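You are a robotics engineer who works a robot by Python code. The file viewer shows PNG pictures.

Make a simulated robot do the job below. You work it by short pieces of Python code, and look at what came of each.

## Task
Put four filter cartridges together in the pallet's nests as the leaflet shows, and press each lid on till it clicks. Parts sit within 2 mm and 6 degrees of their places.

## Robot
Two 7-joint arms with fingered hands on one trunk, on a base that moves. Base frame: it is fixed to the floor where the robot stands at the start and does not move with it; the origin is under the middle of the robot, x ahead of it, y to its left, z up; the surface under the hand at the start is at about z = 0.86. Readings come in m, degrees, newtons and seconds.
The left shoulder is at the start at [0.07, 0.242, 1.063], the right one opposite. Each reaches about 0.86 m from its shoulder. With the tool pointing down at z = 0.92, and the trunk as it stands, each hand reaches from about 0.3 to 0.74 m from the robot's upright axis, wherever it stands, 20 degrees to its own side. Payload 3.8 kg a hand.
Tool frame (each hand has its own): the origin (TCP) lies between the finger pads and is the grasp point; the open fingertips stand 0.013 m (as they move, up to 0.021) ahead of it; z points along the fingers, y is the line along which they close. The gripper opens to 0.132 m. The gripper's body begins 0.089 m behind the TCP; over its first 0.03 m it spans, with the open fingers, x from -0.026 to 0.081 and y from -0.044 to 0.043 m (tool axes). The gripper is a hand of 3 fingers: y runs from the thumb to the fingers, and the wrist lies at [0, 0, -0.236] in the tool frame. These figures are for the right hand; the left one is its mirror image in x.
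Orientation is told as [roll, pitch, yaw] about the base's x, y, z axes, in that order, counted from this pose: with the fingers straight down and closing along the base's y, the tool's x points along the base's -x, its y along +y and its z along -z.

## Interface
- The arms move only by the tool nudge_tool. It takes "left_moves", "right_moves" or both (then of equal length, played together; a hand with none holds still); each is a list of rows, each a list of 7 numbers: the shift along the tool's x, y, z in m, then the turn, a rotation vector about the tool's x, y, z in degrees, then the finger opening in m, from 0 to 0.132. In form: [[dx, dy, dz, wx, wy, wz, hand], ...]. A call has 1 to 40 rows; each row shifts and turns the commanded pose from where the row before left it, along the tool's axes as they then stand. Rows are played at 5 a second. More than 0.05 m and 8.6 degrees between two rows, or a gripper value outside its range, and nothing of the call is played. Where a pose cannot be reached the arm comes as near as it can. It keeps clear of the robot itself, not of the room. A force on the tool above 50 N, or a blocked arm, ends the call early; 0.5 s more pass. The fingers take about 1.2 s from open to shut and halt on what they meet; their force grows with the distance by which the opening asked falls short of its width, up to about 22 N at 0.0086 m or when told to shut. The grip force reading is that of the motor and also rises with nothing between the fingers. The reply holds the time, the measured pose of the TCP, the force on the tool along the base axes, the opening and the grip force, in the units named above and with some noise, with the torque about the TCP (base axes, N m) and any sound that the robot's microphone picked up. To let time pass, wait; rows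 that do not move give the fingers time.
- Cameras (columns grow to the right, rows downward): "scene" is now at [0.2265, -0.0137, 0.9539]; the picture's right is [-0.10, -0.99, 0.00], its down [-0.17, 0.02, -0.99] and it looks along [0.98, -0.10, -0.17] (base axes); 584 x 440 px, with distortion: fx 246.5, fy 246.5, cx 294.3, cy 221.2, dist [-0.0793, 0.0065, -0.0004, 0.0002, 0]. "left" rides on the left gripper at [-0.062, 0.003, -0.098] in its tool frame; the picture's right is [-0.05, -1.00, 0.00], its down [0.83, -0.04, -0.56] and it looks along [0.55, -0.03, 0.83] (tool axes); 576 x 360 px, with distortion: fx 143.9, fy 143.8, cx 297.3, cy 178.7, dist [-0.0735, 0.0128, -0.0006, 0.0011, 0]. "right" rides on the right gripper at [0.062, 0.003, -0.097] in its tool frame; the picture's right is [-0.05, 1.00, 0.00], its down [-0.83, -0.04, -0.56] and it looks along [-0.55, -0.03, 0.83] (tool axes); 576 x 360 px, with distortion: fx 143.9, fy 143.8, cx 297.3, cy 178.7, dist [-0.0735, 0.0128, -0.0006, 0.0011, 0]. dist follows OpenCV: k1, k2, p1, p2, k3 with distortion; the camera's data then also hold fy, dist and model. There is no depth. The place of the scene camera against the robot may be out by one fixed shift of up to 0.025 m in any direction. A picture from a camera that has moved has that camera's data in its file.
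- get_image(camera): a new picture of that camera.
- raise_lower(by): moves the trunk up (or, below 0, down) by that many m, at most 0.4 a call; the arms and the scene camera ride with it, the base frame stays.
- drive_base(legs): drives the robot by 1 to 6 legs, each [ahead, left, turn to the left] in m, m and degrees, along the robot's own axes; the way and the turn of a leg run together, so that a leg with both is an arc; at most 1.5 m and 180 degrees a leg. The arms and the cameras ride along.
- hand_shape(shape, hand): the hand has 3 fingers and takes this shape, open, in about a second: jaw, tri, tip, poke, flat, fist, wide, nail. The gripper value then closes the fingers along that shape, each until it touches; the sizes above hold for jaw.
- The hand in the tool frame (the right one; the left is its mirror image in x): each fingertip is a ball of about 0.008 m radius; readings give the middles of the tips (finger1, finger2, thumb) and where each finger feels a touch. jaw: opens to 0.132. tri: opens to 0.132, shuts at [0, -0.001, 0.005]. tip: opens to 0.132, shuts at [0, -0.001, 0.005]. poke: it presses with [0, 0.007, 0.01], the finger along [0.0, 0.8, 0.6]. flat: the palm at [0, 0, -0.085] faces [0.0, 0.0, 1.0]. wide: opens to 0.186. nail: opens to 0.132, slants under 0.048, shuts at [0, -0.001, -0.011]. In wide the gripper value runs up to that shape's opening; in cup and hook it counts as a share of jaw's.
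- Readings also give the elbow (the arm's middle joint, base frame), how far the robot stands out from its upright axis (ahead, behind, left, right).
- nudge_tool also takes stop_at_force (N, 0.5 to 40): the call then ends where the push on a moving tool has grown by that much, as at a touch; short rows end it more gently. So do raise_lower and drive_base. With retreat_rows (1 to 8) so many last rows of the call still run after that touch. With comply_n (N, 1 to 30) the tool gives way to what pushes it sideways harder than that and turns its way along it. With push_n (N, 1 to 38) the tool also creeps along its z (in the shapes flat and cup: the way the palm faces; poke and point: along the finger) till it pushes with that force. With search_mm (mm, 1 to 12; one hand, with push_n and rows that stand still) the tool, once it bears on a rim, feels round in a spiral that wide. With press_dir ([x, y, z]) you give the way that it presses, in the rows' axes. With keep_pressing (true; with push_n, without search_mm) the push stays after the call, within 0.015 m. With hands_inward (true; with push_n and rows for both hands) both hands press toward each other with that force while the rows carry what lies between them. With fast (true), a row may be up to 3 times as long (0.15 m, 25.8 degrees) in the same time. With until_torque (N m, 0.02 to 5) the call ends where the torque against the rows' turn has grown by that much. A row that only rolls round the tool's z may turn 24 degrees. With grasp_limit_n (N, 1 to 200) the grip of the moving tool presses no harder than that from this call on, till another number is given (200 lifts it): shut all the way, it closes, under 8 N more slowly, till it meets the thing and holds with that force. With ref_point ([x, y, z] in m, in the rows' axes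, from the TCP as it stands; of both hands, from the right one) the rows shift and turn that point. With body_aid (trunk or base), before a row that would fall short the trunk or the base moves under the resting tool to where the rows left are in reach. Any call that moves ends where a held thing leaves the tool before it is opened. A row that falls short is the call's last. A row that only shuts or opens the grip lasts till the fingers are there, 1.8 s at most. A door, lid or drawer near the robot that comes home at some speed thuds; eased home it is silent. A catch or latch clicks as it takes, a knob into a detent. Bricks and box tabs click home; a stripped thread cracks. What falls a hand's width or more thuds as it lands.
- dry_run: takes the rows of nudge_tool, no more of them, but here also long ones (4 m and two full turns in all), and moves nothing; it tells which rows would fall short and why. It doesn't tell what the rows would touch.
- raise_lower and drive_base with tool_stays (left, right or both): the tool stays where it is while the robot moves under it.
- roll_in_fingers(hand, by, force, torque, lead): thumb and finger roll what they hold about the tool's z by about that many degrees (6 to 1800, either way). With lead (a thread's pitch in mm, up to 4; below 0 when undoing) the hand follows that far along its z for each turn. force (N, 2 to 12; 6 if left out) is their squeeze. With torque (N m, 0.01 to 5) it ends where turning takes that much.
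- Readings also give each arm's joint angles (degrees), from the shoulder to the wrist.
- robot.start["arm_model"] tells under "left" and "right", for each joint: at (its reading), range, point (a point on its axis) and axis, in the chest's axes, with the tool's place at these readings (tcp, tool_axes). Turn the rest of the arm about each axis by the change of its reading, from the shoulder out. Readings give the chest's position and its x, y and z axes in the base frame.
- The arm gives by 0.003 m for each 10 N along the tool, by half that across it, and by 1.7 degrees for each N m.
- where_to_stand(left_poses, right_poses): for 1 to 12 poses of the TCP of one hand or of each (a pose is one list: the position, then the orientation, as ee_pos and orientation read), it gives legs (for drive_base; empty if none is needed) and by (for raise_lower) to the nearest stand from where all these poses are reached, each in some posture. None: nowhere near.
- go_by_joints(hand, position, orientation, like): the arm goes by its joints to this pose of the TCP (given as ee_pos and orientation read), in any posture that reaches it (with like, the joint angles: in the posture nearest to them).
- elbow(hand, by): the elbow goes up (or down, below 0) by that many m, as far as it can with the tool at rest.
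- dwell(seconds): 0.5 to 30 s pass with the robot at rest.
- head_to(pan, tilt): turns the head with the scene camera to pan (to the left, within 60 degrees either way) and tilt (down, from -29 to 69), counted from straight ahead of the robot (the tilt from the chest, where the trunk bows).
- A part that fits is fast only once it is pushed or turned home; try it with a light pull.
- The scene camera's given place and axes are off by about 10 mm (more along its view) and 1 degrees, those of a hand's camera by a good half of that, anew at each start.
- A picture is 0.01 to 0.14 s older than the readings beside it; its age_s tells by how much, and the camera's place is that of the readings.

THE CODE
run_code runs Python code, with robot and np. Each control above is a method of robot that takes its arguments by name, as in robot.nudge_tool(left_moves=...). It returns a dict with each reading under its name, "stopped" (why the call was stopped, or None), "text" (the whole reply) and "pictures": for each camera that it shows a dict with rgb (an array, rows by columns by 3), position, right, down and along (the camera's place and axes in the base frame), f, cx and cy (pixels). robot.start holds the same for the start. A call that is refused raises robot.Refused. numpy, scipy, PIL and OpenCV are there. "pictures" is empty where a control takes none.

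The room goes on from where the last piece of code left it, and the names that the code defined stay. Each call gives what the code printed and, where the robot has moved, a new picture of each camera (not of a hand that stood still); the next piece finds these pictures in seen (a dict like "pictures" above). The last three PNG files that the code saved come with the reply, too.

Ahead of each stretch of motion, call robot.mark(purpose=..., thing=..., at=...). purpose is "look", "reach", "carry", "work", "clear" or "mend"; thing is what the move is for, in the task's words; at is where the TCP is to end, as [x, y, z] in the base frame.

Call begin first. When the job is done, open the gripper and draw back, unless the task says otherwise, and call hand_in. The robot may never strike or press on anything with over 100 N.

Request:
begin()

```text
The code runs in /workdir/runs/start0.
t: 0.0
left_ee_pos: [0.4126, 0.4211, 1.0712]
left_orientation: [0.1, -0.1, 0.1]
left_contact_force: [0.5, 0.4, -0.4]
left_torque: [0.01, -0.01, -0.03]
left_grip_width: 0.1319
left_finger_force: 0.0
left_shape: jaw
left_fingertips: [[-0.0111, 0.0742, 0.0053], [0.0117, 0.0745, 0.005], [0.001, -0.0751, 0.0037]]
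left_joint angles: [32.7, 130.4, 4.7, 96.9, -50.5, 93.9, -72.5]
left_elbow: [0.1208, 0.4851, 1.2676]
right_ee_pos: [0.3024, -0.026, 1.103]
right_orientation: [0.1, -0.1, 0.0]
right_contact_force: [0.1, -0.4, -0.5]
right_torque: [0.02, 0.02, 0.01]
right_grip_width: 0.1321
right_finger_force: 0.0
right_shape: jaw
right_fingertips: [[0.0119, 0.0737, 0.0051], [-0.012, 0.0741, 0.0043], [0.0002, -0.0756, 0.0043]]
right_joint angles: [130.0, 40.7, -42.6, 113.3, -56.6, 114.9, -155.8]
right_elbow: [0.3895, -0.2746, 1.1972]
trunk travel left (down, up): [-0.375, 0.107]
robot x, y, heading: [0.0006, -0.0024, -0.1]
stands out: [0.499, 0.28, 0.563, 0.345]
chest position: [0.0408, 0.0001, 1.0732]
chest axes: [[0.8929, 0.0, -0.4503], [0.0, 1.0, 0.0], [0.4503, 0.0, 0.8929]]
head pan, tilt: [-5.9, 9.7]
at 0 s; pictures: scene, right, left
```

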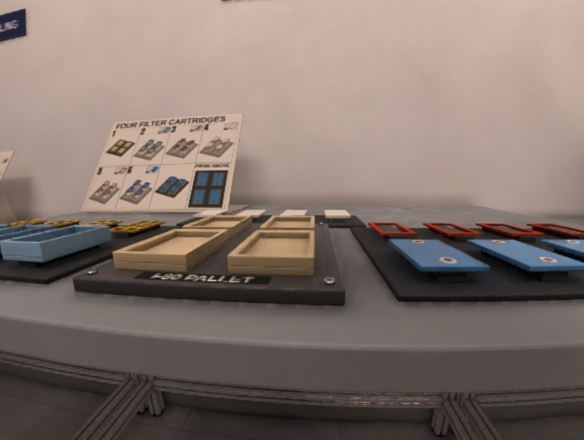

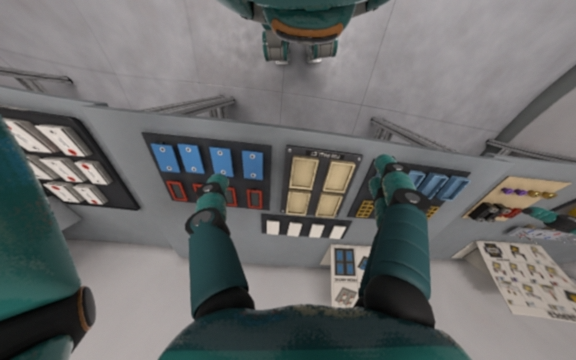

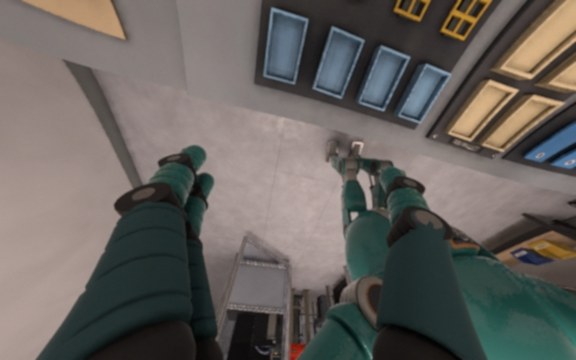

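```python
import numpy as np, cv2, json
from PIL import Image
st=robot.start
print(st.keys())
for k,v in st['pictures'].items():
    print(k,{a:(b if a!='rgb' else b.shape) for a,b in v.items()})
print(st['arm_model'])
def crop(img,x0,y0,x1,y1,s,name):
    c=img[y0:y1,x0:x1]
    c=cv2.resize(c,None,fx=s,fy=s,interpolation=cv2.INTER_CUBIC)
    Image.fromarray(c).save(name)
crop(st['pictures']['scene']['rgb'],70,100,260,225,6,'a.png')
crop(st['pictures']['right']['rgb'],130,110,490,320,4,'b.png')
crop(st['pictures']['left']['rgb'],230,0,576,180,4,'c.png')
```

```text
dict_keys(['stopped', 'text', 't', 'left_ee_pos', 'left_orientation', 'left_contact_force', 'left_torque', 'left_grip_width', 'left_finger_force', 'left_shape', 'left_fingertips', 'left_joint angles', 'left_elbow', 'right_ee_pos', 'right_orientation', 'right_contact_force', 'right_torque', 'right_grip_width', 'right_finger_force', 'right_shape', 'right_fingertips', 'right_joint angles', 'right_elbow', 'trunk travel left (down, up)', 'robot x, y, heading', 'stands out', 'chest position', 'chest axes', 'head pan, tilt', 'pictures', 'arm_model'])
scene {'position': array([ 0.2265, -0.0137,  0.9539]), 'right': array([-0.1031, -0.9947,  0.    ]), 'down': array([-0.1675,  0.0174, -0.9857]), 'along': array([ 0.9805, -0.1016, -0.1684]), 'f': 246.5, 'cx': 294.3, 'cy': 221.2, 'fy': 246.5, 'dist': array([-0.0793,  0.0065, -0.0004,  0.0002,  0.    ]), 'model': 'radial', 'age_s': 0.03, 'rgb': (440, 584, 3)}
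right {'position': array([ 0.239 , -0.0211,  1.1997]), 'right': array([0.0532, 0.9986, 0.0016]), 'down': array([ 0.8303, -0.0451,  0.5554]), 'along': array([ 0.5547, -0.0281, -0.8316]), 'f': 143.9, 'cx': 297.3, 'cy': 178.7, 'fy': 143.8, 'dist': array([-0.0735,  0.0128, -0.0006,  0.0011,  0.    ]), 'model': 'radial', 'age_s': 0.044, 'rgb': (360, 576, 3)}
left {'position': array([0.4741, 0.4234, 1.1674]), 'right': array([ 0.0521, -0.9986, -0.0011]), 'down': array([-0.8306, -0.0439,  0.555 ]), 'along': array([-0.5543, -0.028 , -0.8319]), 'f': 143.9, 'cx': 297.3, 'cy': 178.7, 'fy': 143.8, 'dist': array([-0.0735,  0.0128, -0.0006,  0.0011,  0.    ]), 'model': 'radial', 'age_s': 0.044, 'rgb': (360, 576, 3)}
{'left': {'at': [32.66, 130.39, 4.65, 96.94, -50.54, 93.89, -72.45], 'range': [[-66.0, 170.0], [-23.0, 147.0], [-147.0, 147.0], [2.0, 144.0], [-164.0, 164.0], [-115.0, 115.0], [-172.0, 172.0]], 'point': [[0.02, 0.1739, 0.0], [0.031, 0.242, 0.0031], [0.0104, 0.3174, 0.06], [-0.0139, 0.4873, 0.2095], [0.0607, 0.4808, 0.2754], [0.2264, 0.4199, 0.3743], [0.2512, 0.4199, 0.3252]], 'axis': [[0.0, -0.9553, -0.2955], [0.8419, -0.1595, 0.5155], [0.2126, -0.7801, -0.5885], [0.5626, 0.5901, -0.579], [-0.8188, 0.3008, -0.489], [0.2692, 0.9535, 0.1358], [-0.4503, 0.0, 0.8929]], 'slides': [False, False, False, False, False, False, False], 'tcp': [0.3328, 0.4199, 0.1633], 'tool_axes': [[-0.8929, 0.0, -0.4503], [0.0, 1.0, 0.0], [0.4503, 0.0, -0.8929]]}, 'right': {'at': [130.0, 40.73, -42.59, 113.29, -56.61, 114.91, -155.76], 'range': [[-66.0, 170.0], [-23.0, 147.0], [-147.0, 147.0], [2.0, 144.0], [-164.0, 164.0], [-115.0, 115.0], [-172.0, 172.0]], 'point': [[0.02, -0.1739, 0.0], [0.0356, -0.233, 0.032], [0.1036, -0.2531, 0.0979], [0.2542, -0.2759, 0.267], [0.2204, -0.1934, 0.3115], [0.1148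, -0.0261, 0.354], [0.1396, -0.026, 0.3049]], 'axis': [[0.0, -0.9553, 0.2955], [0.6427, -0.2264, -0.7319], [0.7023, -0.2075, 0.681], [-0.6603, -0.5474, 0.5142], [-0.5221, 0.8267, 0.2097], [-0.8141, -0.4098, -0.4114], [0.4504, 0.0015, -0.8928]], 'slides': [False, False, False, False, False, False, False], 'tcp': [0.2212, -0.0257, 0.143], 'tool_axes': [[-0.8928, 0.0008, -0.4504], [0.0, 1.0, 0.0017], [0.4504, 0.0015, -0.8928]]}}
at 0 s; pictures: a.png, b.png, c.png
```

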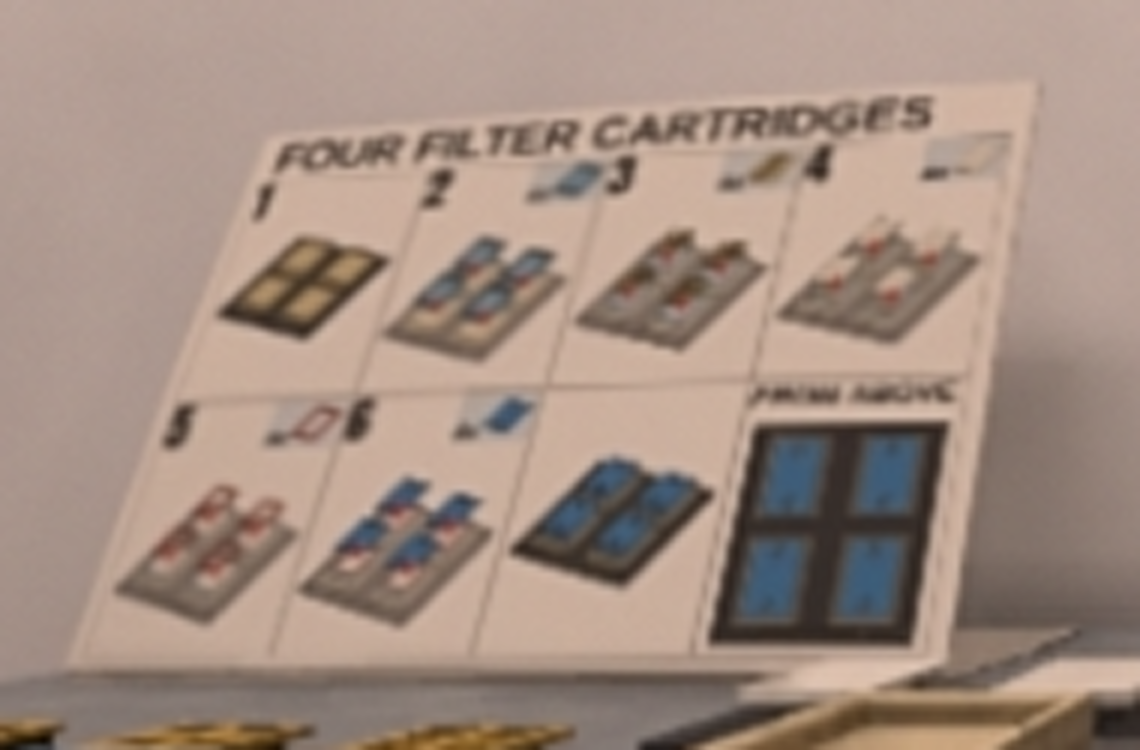

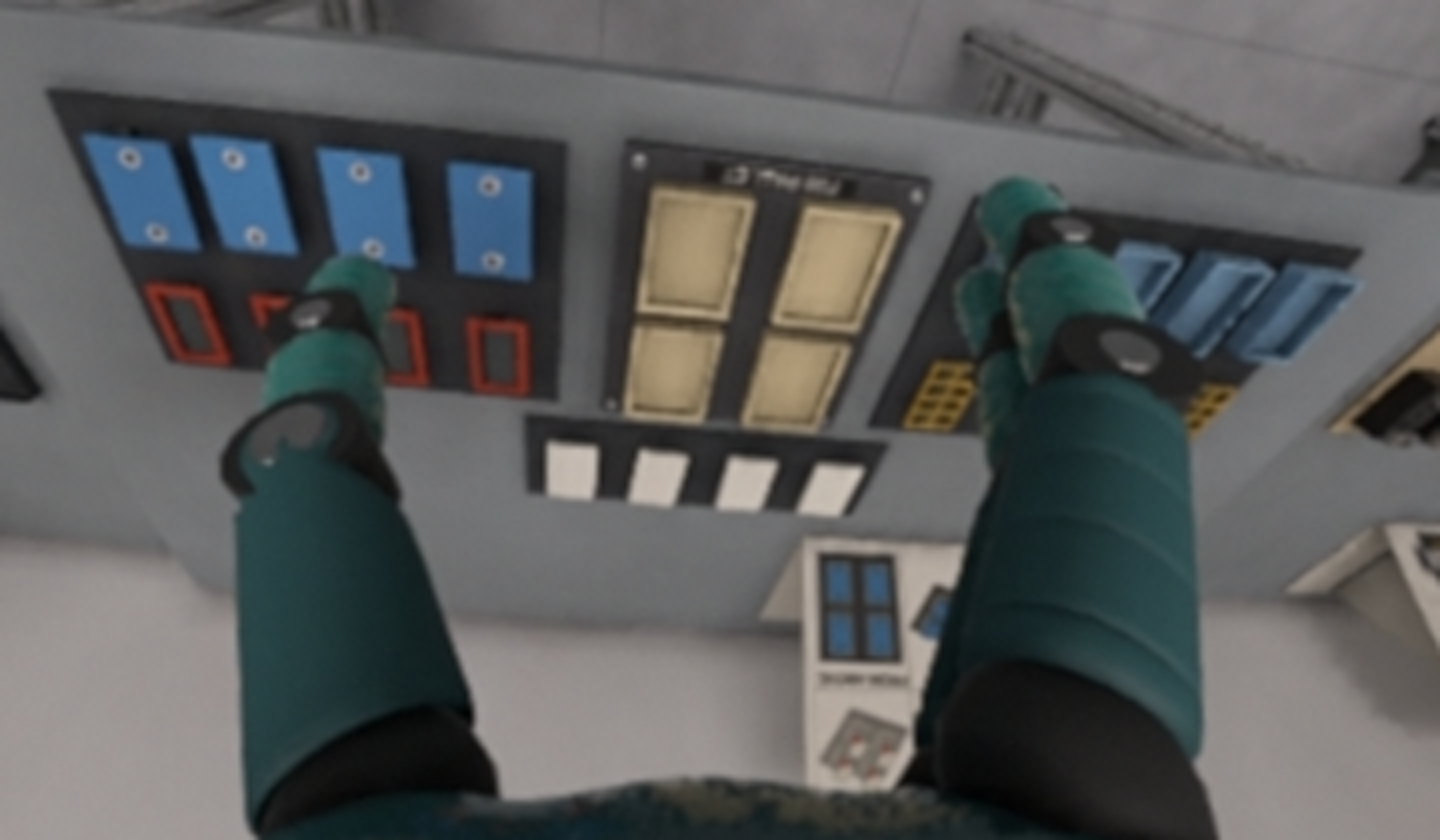

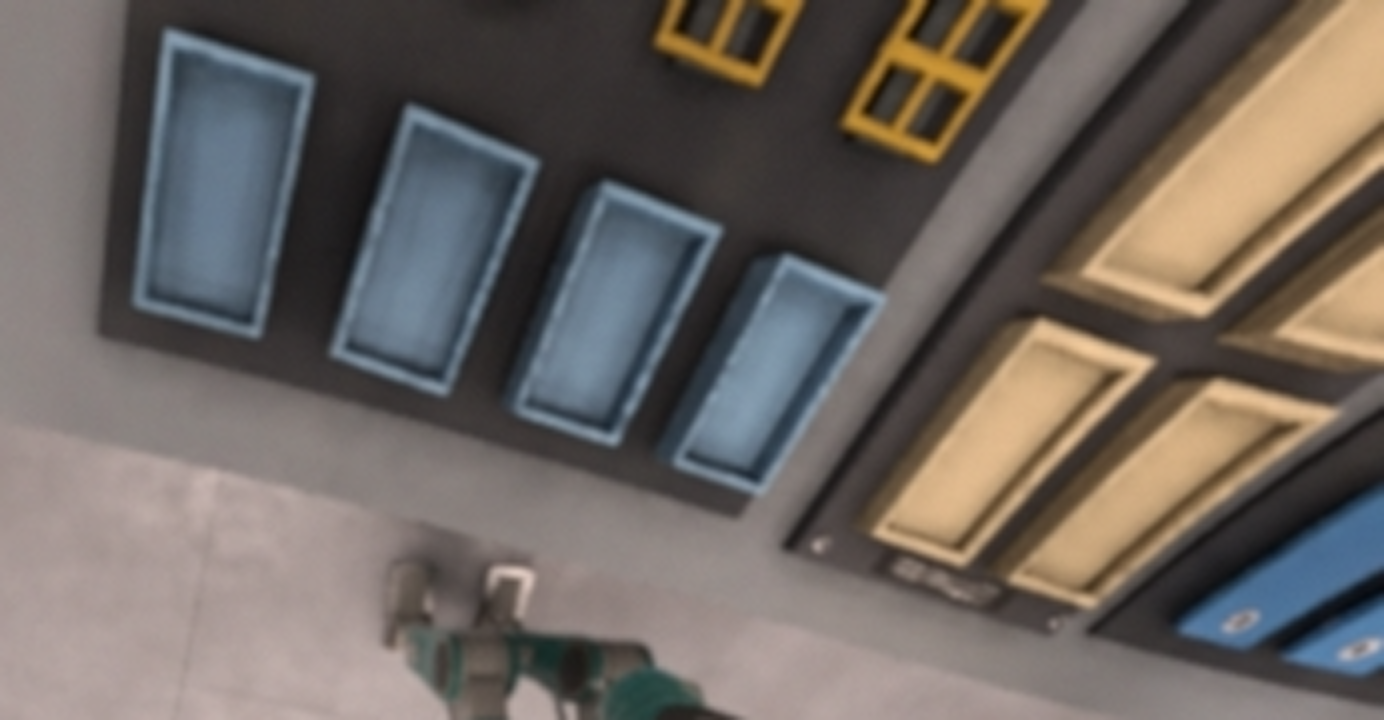

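```python
def grab(cam,n=6):
    ims=[];p=None
    for i in range(n):
        r=robot.get_image(camera=cam)
        p=r['pictures'][cam]; ims.append(p['rgb'].astype(np.float32))
    q=dict(p); q['rgb']=np.clip(np.mean(ims,0),0,255).astype(np.uint8); q['f32']=np.mean(ims,0); q['r']={k:v for k,v in r.items() if k!='pictures'}
    return q
def proj(c,P):
    P=np.asarray(P,float); d=P-c['position']
    X=d@c['right'];Y=d@c['down'];Z=d@c['along']
    x=X/Z;y=Y/Z;k1,k2,p1,p2,k3=c['dist'];r2=x*x+y*y
    f=1+k1*r2+k2*r2**2+k3*r2**3
    xd=x*f+2*p1*x*y+p2*(r2+2*x*x); yd=y*f+p1*(r2+2*y*y)+2*p2*x*y
    u=c['f']*xd+c['cx'];v=c['fy']*yd+c['cy']
    bad=(Z<=0.005)
    u=np.where(bad,-1e4,u);v=np.where(bad,-1e4,v)
    return np.stack([u,v],-1)
def ray(c,uv):
    uv=np.asarray(uv,float).reshape(-1,2)
    xd=(uv[:,0]-c['cx'])/c['f'];yd=(uv[:,1]-c['cy'])/c['fy']
    k1,k2,p1,p2,k3=c['dist'];x=xd.copy();y=yd.copy()
    for i in range(60):
        r2=x*x+y*y;f=1+k1*r2+k2*r2**2+k3*r2**3
        x=(xd-2*p1*x*y-p2*(r2+2*x*x))/f; y=(yd-p1*(r2+2*y*y)-2*p2*x*y)/f
    d=x[:,None]*c['right']+y[:,None]*c['down']+c['along']
    return d/np.linalg.norm(d,axis=1,keepdims=True)
def onz(c,uv,z):
    d=ray(c,uv);t=(z-c['position'][2])/d[:,2]
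    return c['position']+d*t[:,None]
def topview(c,z,x0,x1,y0,y1,res=0.0005,grid=0.05,name=None):
    # picture up = +x, left=+y
    xs=np.arange(x1,x0,-res);ys=np.arange(y1,y0,-res)
    X,Y=np.meshgrid(xs,ys,indexing='ij')
    uv=proj(c,np.stack([X,Y,np.full_like(X,z)],-1)).astype(np.float32)
    im=cv2.remap(c['rgb'],uv[...,0],uv[...,1],cv2.INTER_CUBIC)
    im=np.ascontiguousarray(im)
    if grid:
        for gx in np.arange(np.ceil(x0/grid)*grid,x1,grid):
            r=int(round((x1-gx)/res)); cv2.line(im,(0,r),(12,r),(0,255,0),1); cv2.putText(im,'%.3f'%gx,(14,r+4),0,0.4,(0,255,0),1)
            for gy in np.arange(np.ceil(y0/grid)*grid,y1,grid):
                cc=int(round((y1-gy)/res)); cv2.drawMarker(im,(cc,r),(0,255,0),cv2.MARKER_CROSS,5,1)
        for gy in np.arange(np.ceil(y0/grid)*grid,y1,grid):
            cc=int(round((y1-gy)/res)); cv2.putText(im,'%.3f'%gy,(cc-18,12),0,0.4,(0,255,0),1)
    if name: Image.fromarray(im).save(name)
    return im
S0=grab('scene',12);R0=grab('right',12);L0=grab('left',12)
topview(R0,0.875,0.25,0.8,-0.45,0.5,0.0007,name='a.png')
topview(L0,0.875,0.25,0.8,-0.45,0.5,0.0007,name='b.png')
crop(S0['rgb'],0,180,584,330,3,'c.png')
print(S0['r']['t'],L0['r']['t'])
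```

```text
Traceback (most recent call last):
  File "code2", line 51, in <module>
    print(S0['r']['t'],L0['r']['t'])
          ~~~~~~~^^^^^
KeyError: 't'
at 0 s; pictures: a.png, b.png, c.png
```

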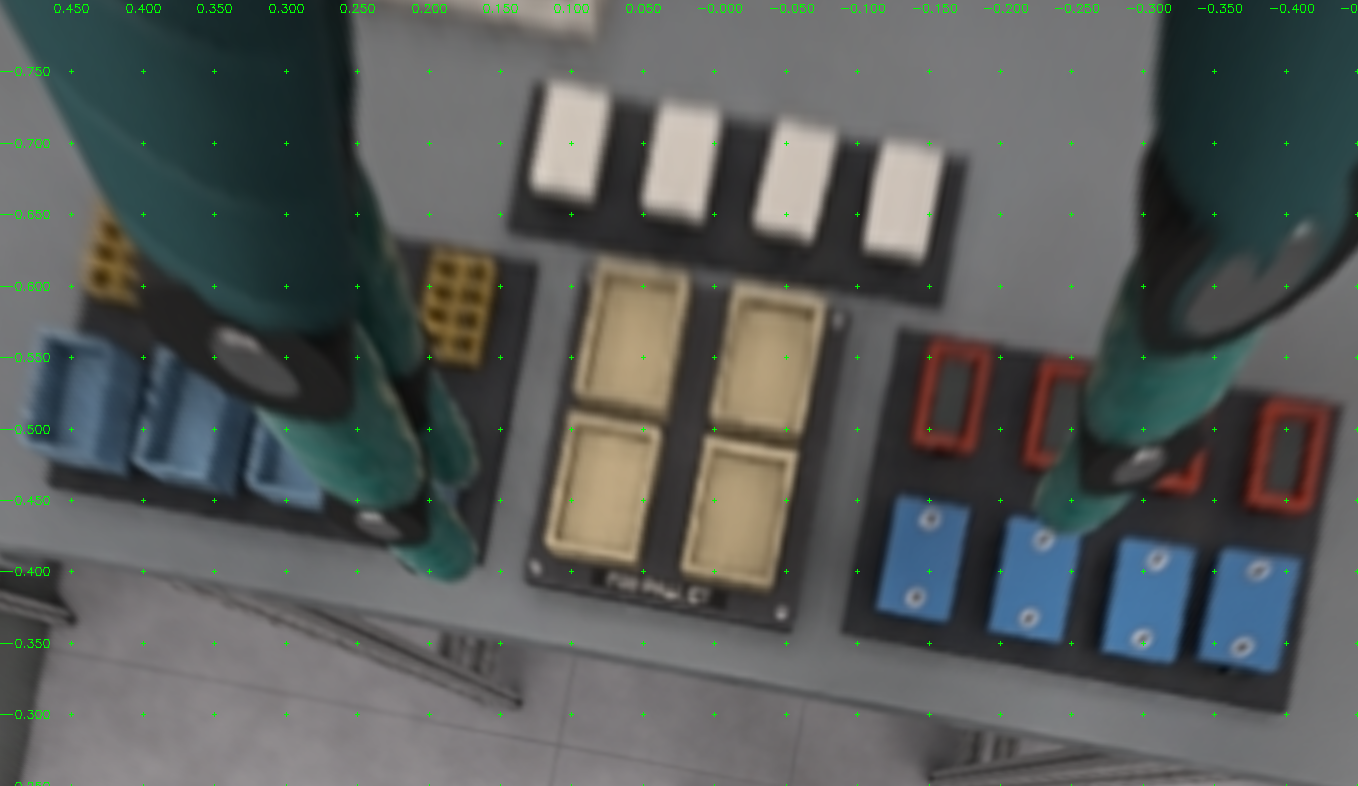

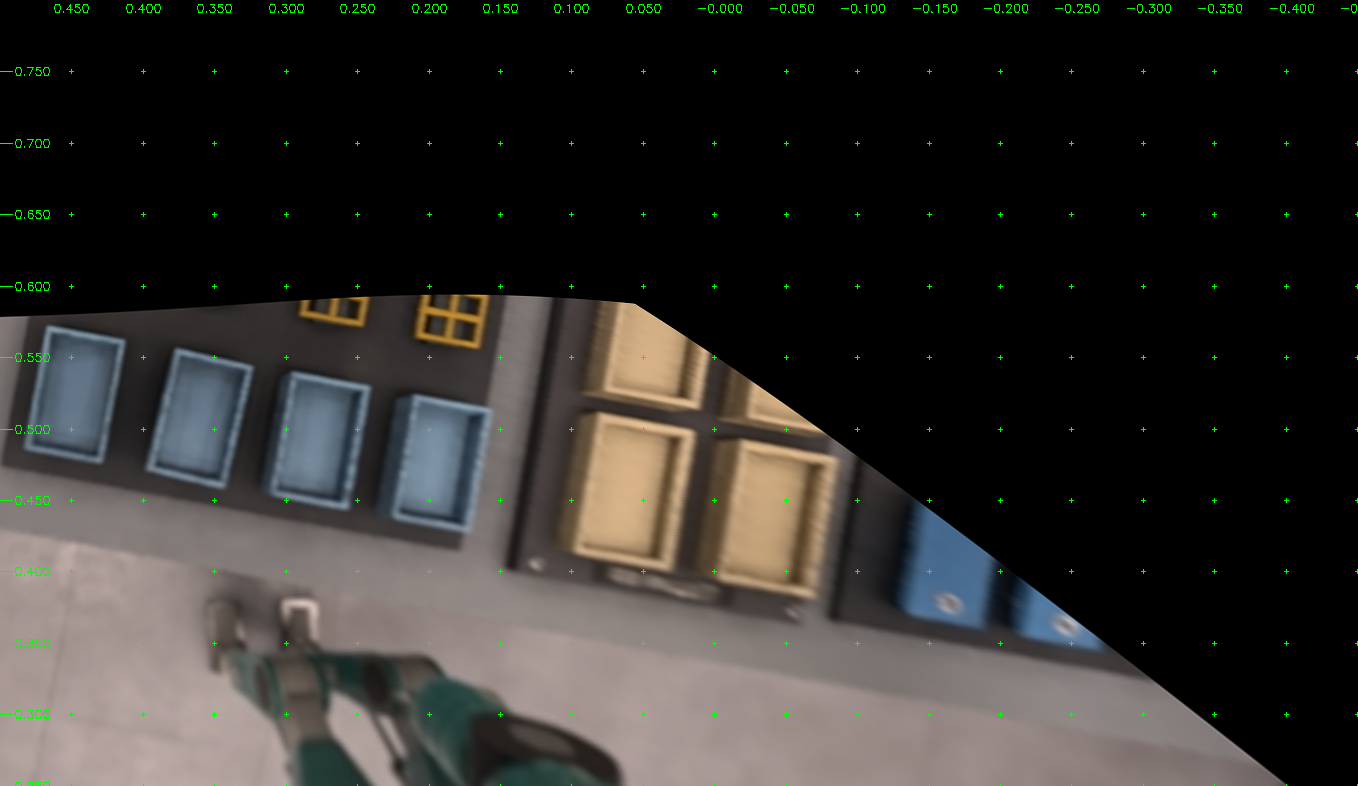

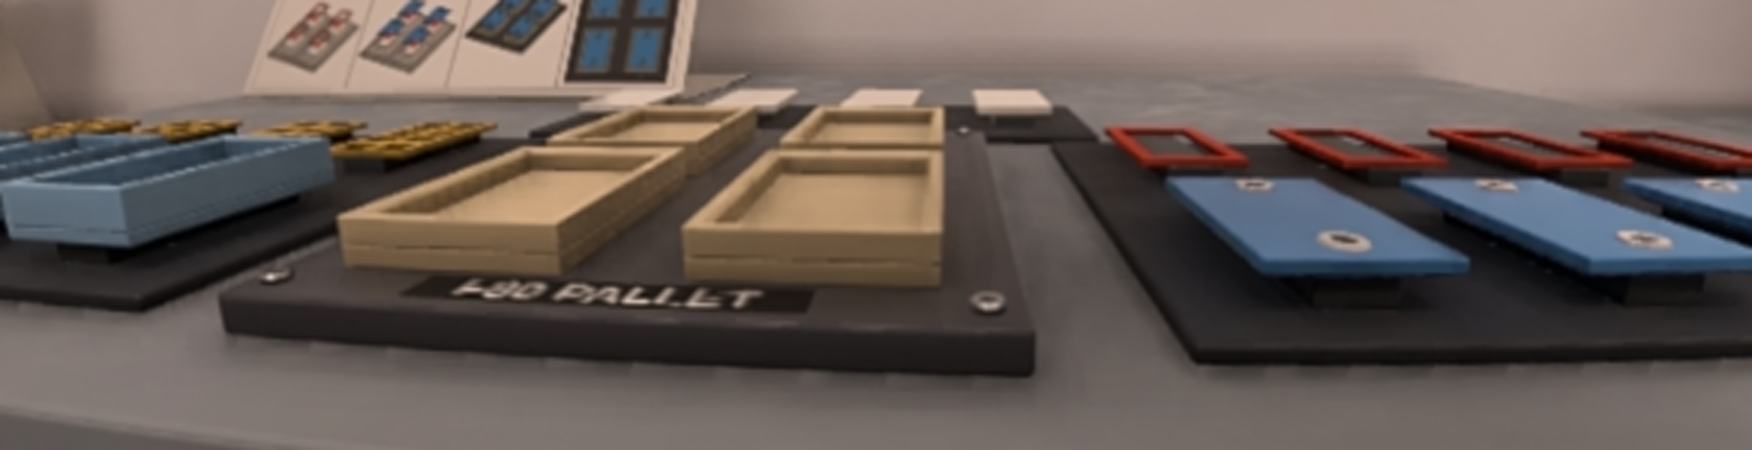

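```python
def zoom(c,x0,y0,x1,y1,s,name,ticks=10,gain=1.0,pts=None,lines=None):
    img=c['f32'] if 'f32' in c else c['rgb'].astype(np.float32)
    cimg=cv2.resize(img[y0:y1,x0:x1],None,fx=s,fy=s,interpolation=cv2.INTER_LANCZOS4)
    im=np.ascontiguousarray(np.clip(cimg*gain,0,255).astype(np.uint8))
    T=lambda u,v:((u-x0+0.5)*s-0.5,(v-y0+0.5)*s-0.5)
    if ticks:
        for u in range((x0//ticks+1)*ticks,x1,ticks):
            a=int(T(u,0)[0]);cv2.line(im,(a,0),(a,8),(0,255,0),1);cv2.putText(im,str(u),(a-12,20),0,0.38,(0,255,0),1)
        for v in range((y0//ticks+1)*ticks,y1,ticks):
            b=int(T(0,v)[1]);cv2.line(im,(0,b),(8,b),(0,255,0),1);cv2.putText(im,str(v),(10,b+4),0,0.38,(0,255,0),1)
    if lines is not None:
        for L in lines:
            col=(0,255,0)
            if isinstance(L,tuple): L,col=L
            q=np.array([T(u,v) for u,v in L]); 
            if np.abs(q).max()<2e4: cv2.polylines(im,[(q*16).astype(np.int32)],False,col,1,cv2.LINE_AA,4)
    if pts is not None:
        for u,v in pts:
            a,b=T(u,v)
            if abs(a)<1e4 and abs(b)<1e4: cv2.circle(im,(int(a*16),int(b*16)),32,(255,0,255),-1,cv2.LINE_AA,4)
    if name: Image.fromarray(im).save(name)
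    return im
zoom(S0,0,205,200,295,8,'a.png',gain=1.4)
zoom(S0,170,200,370,310,8,'b.png',gain=1.4)
zoom(S0,360,205,560,305,8,'c.png',gain=1.4)
print(S0['r'])
```

```text
{'stopped': None, 'text': 'taken', 'taken': ''}
at 0 s; pictures: a.png, b.png, c.png
```

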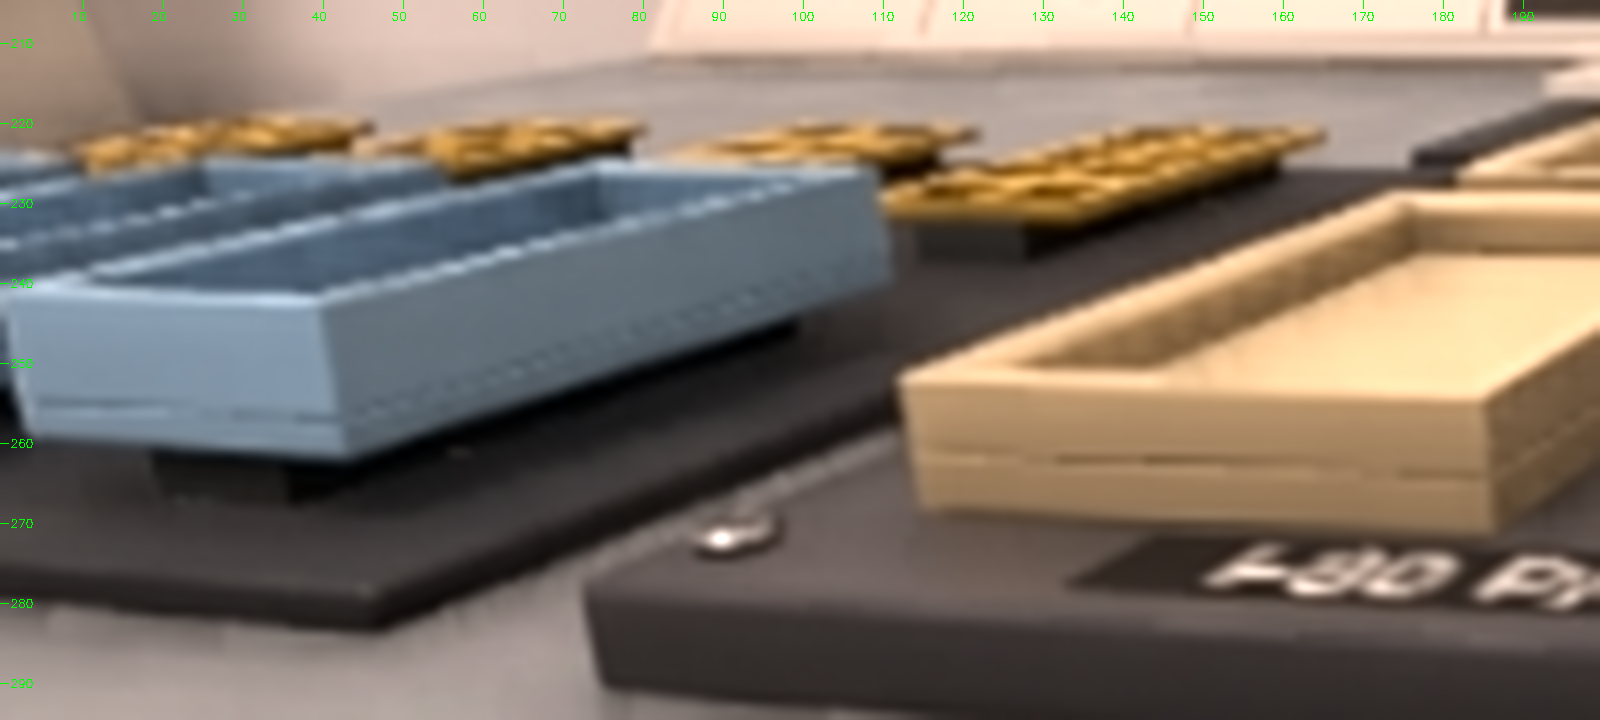

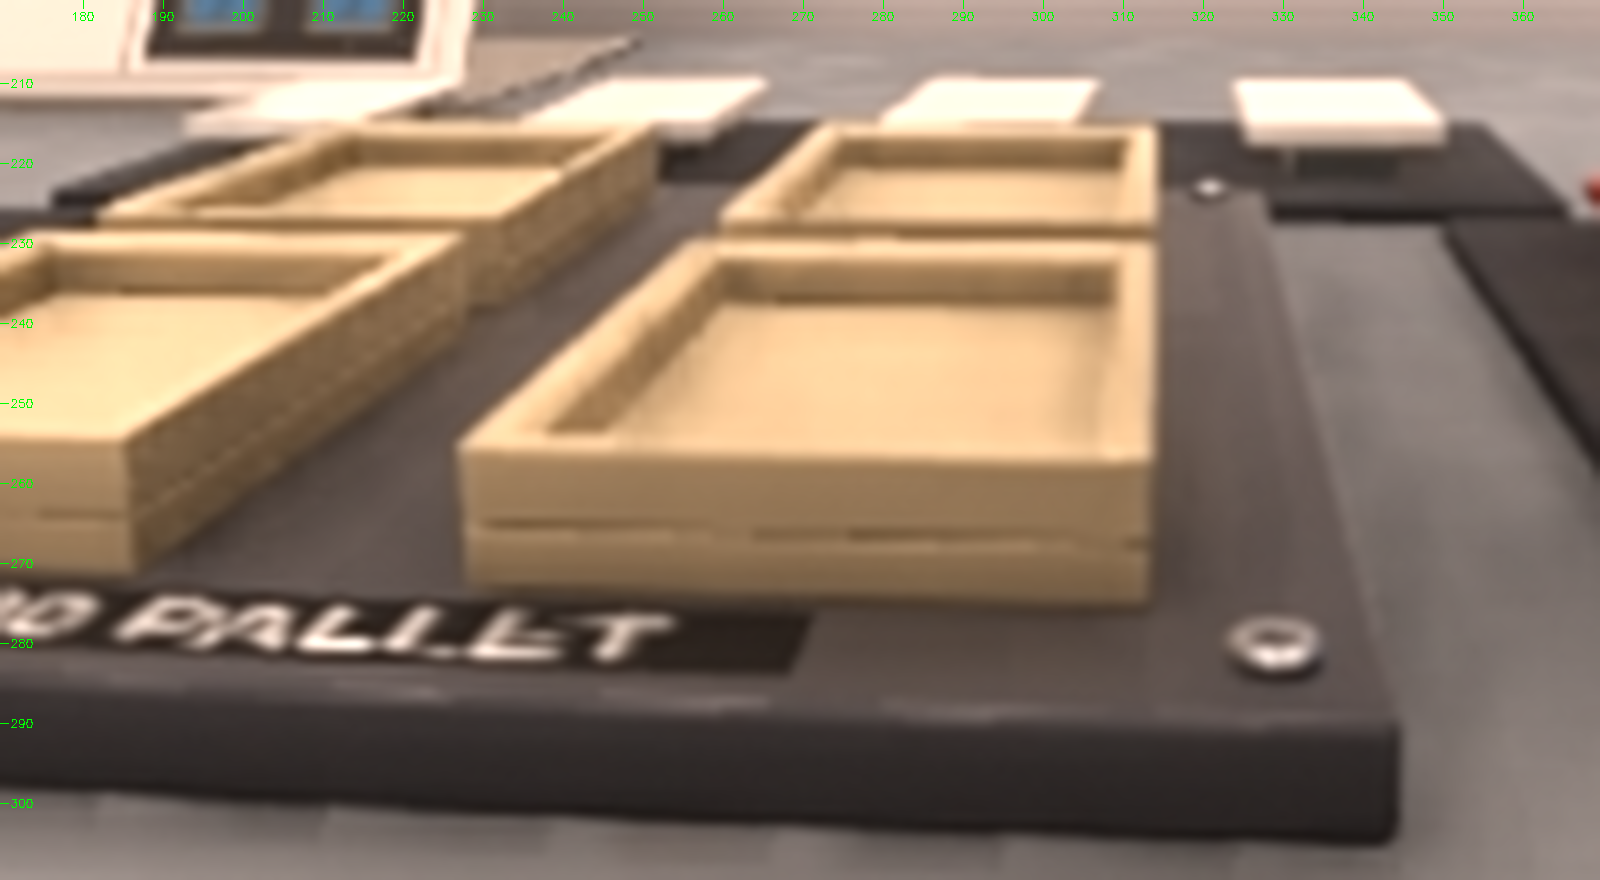

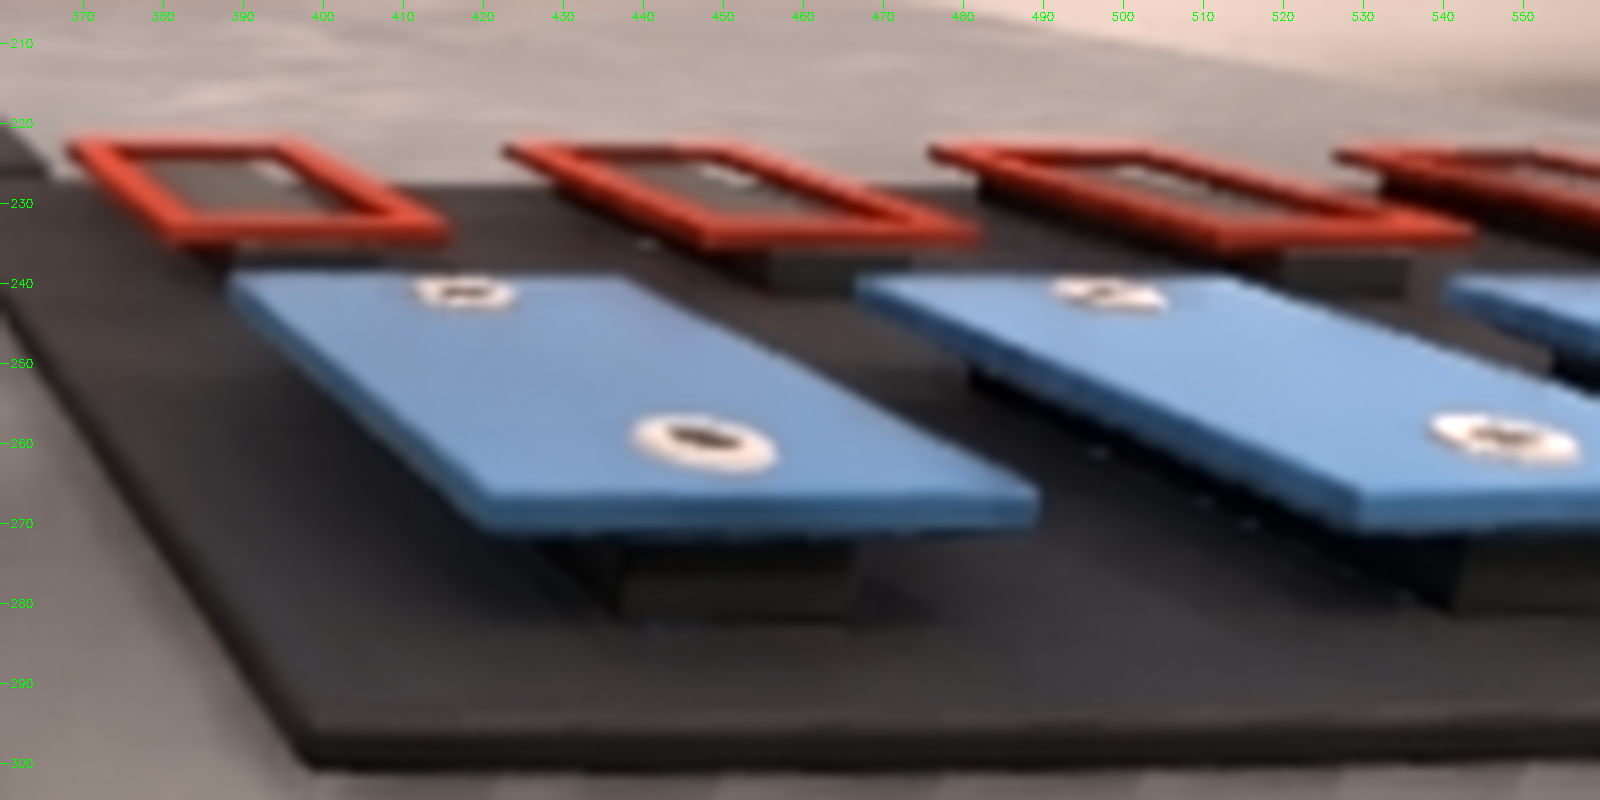

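```python
zoom(R0,255,135,385,245,10,'a.png',gain=1.3)
zoom(R0,135,125,280,220,10,'b.png',gain=1.3)
zoom(L0,380,0,576,170,7,'c.png',gain=1.1)
```

```text
at 0 s; pictures: a.png, b.png, c.png
```

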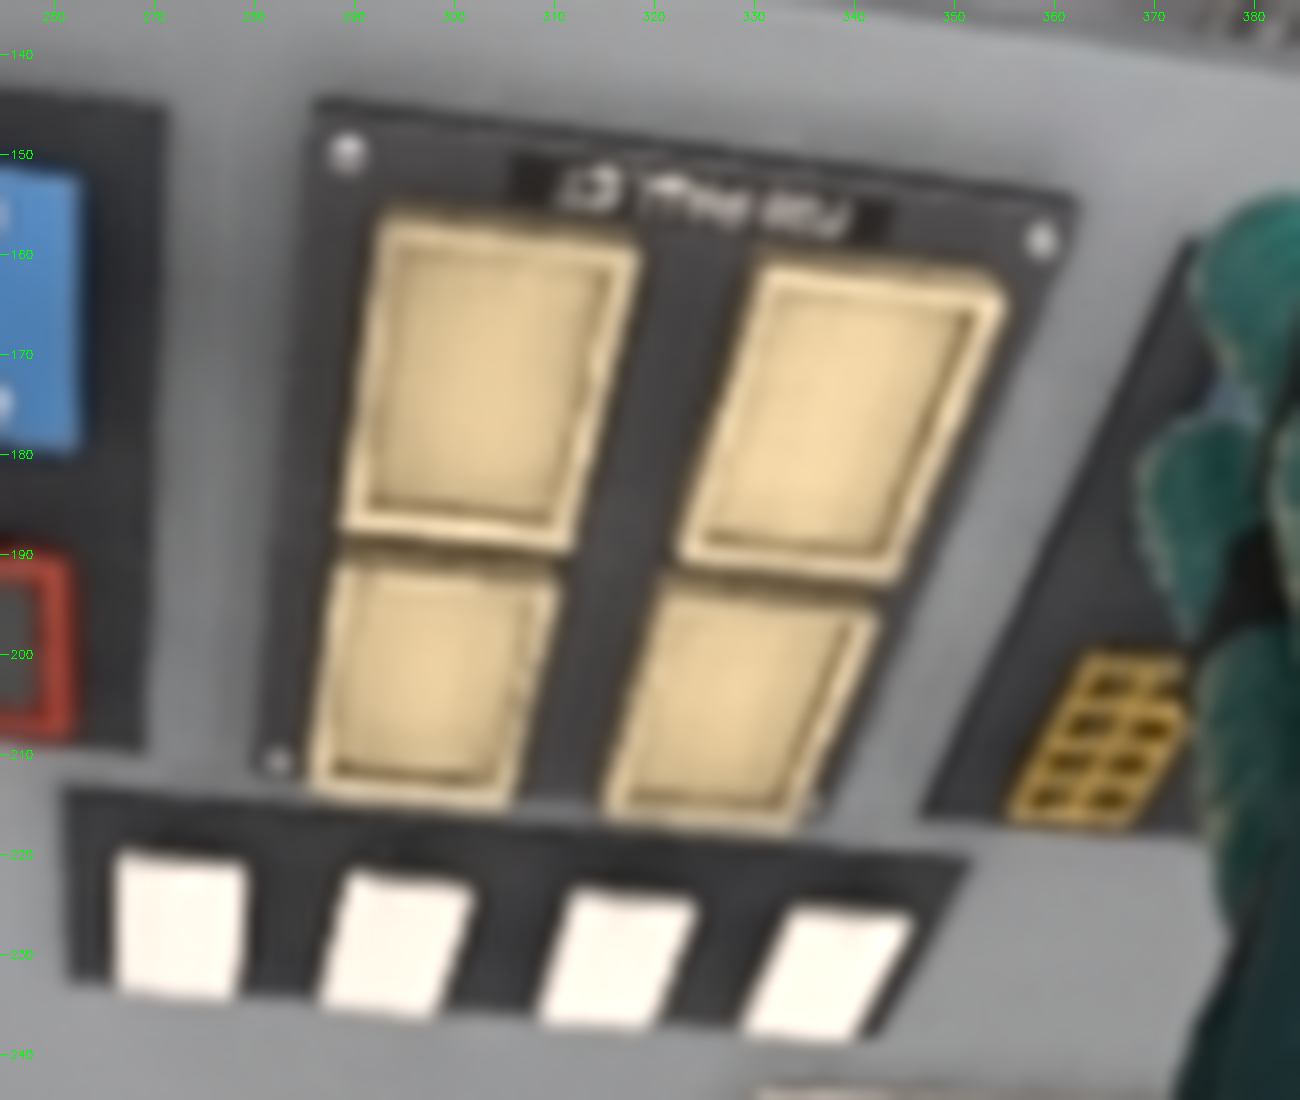

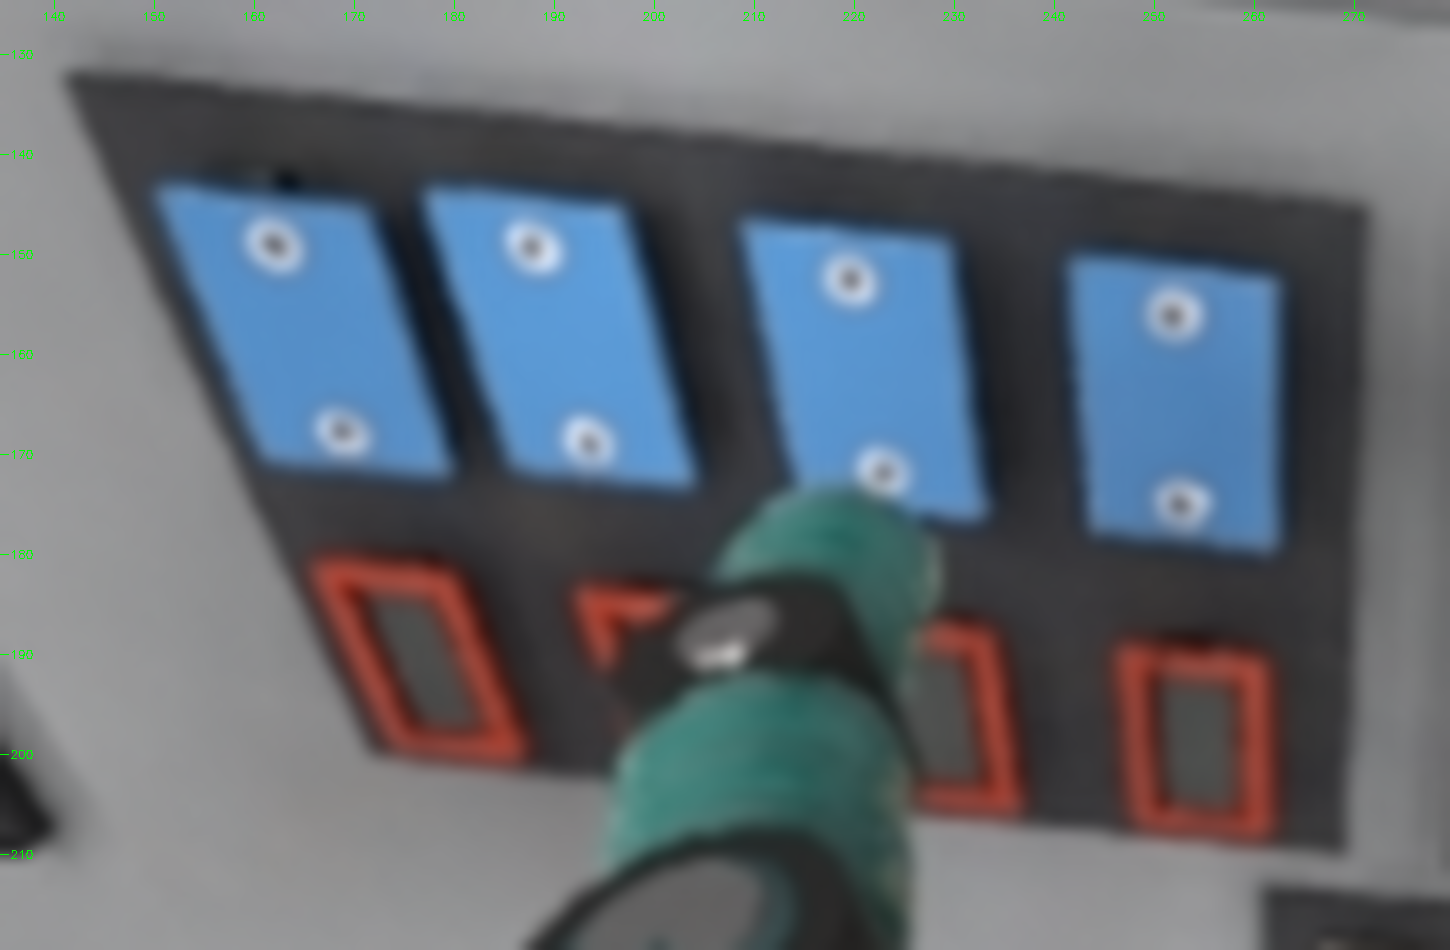

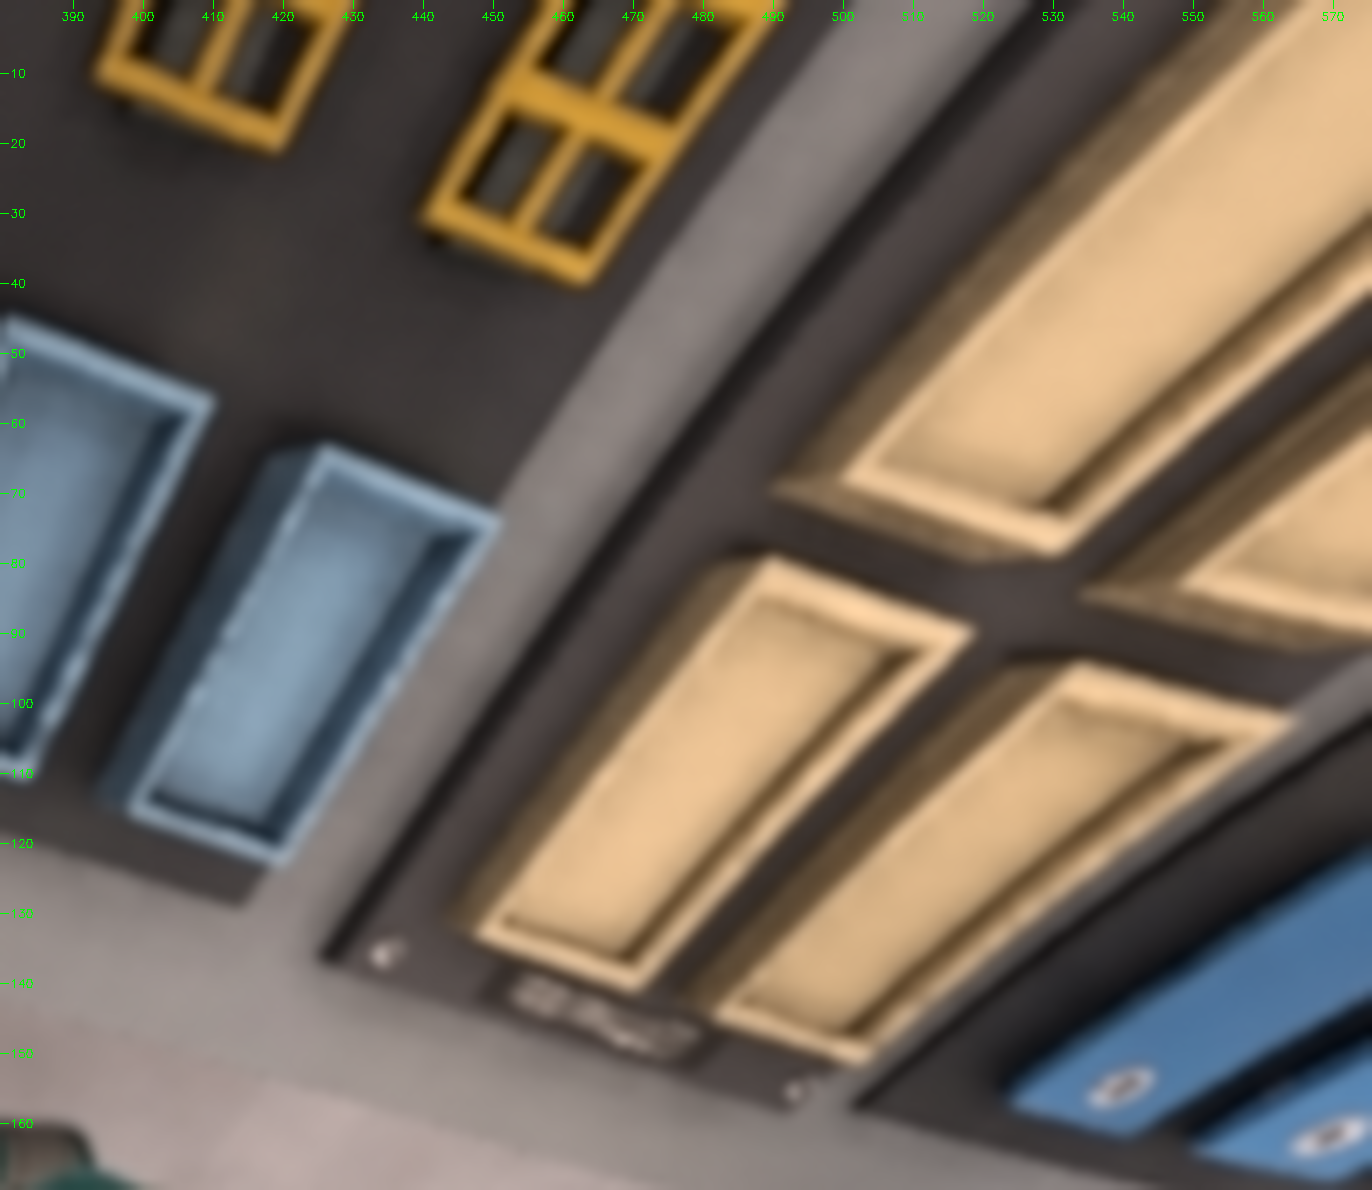

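```python
zoom(L0,250,0,460,135,7,'a.png',gain=1.2)
zoom(S0,75,105,255,220,8,'b.png',gain=1.2,ticks=0)
zoom(R0,345,150,480,230,10,'c.png',gain=1.3)
```

```text
at 0 s; pictures: a.png, b.png, c.png
```

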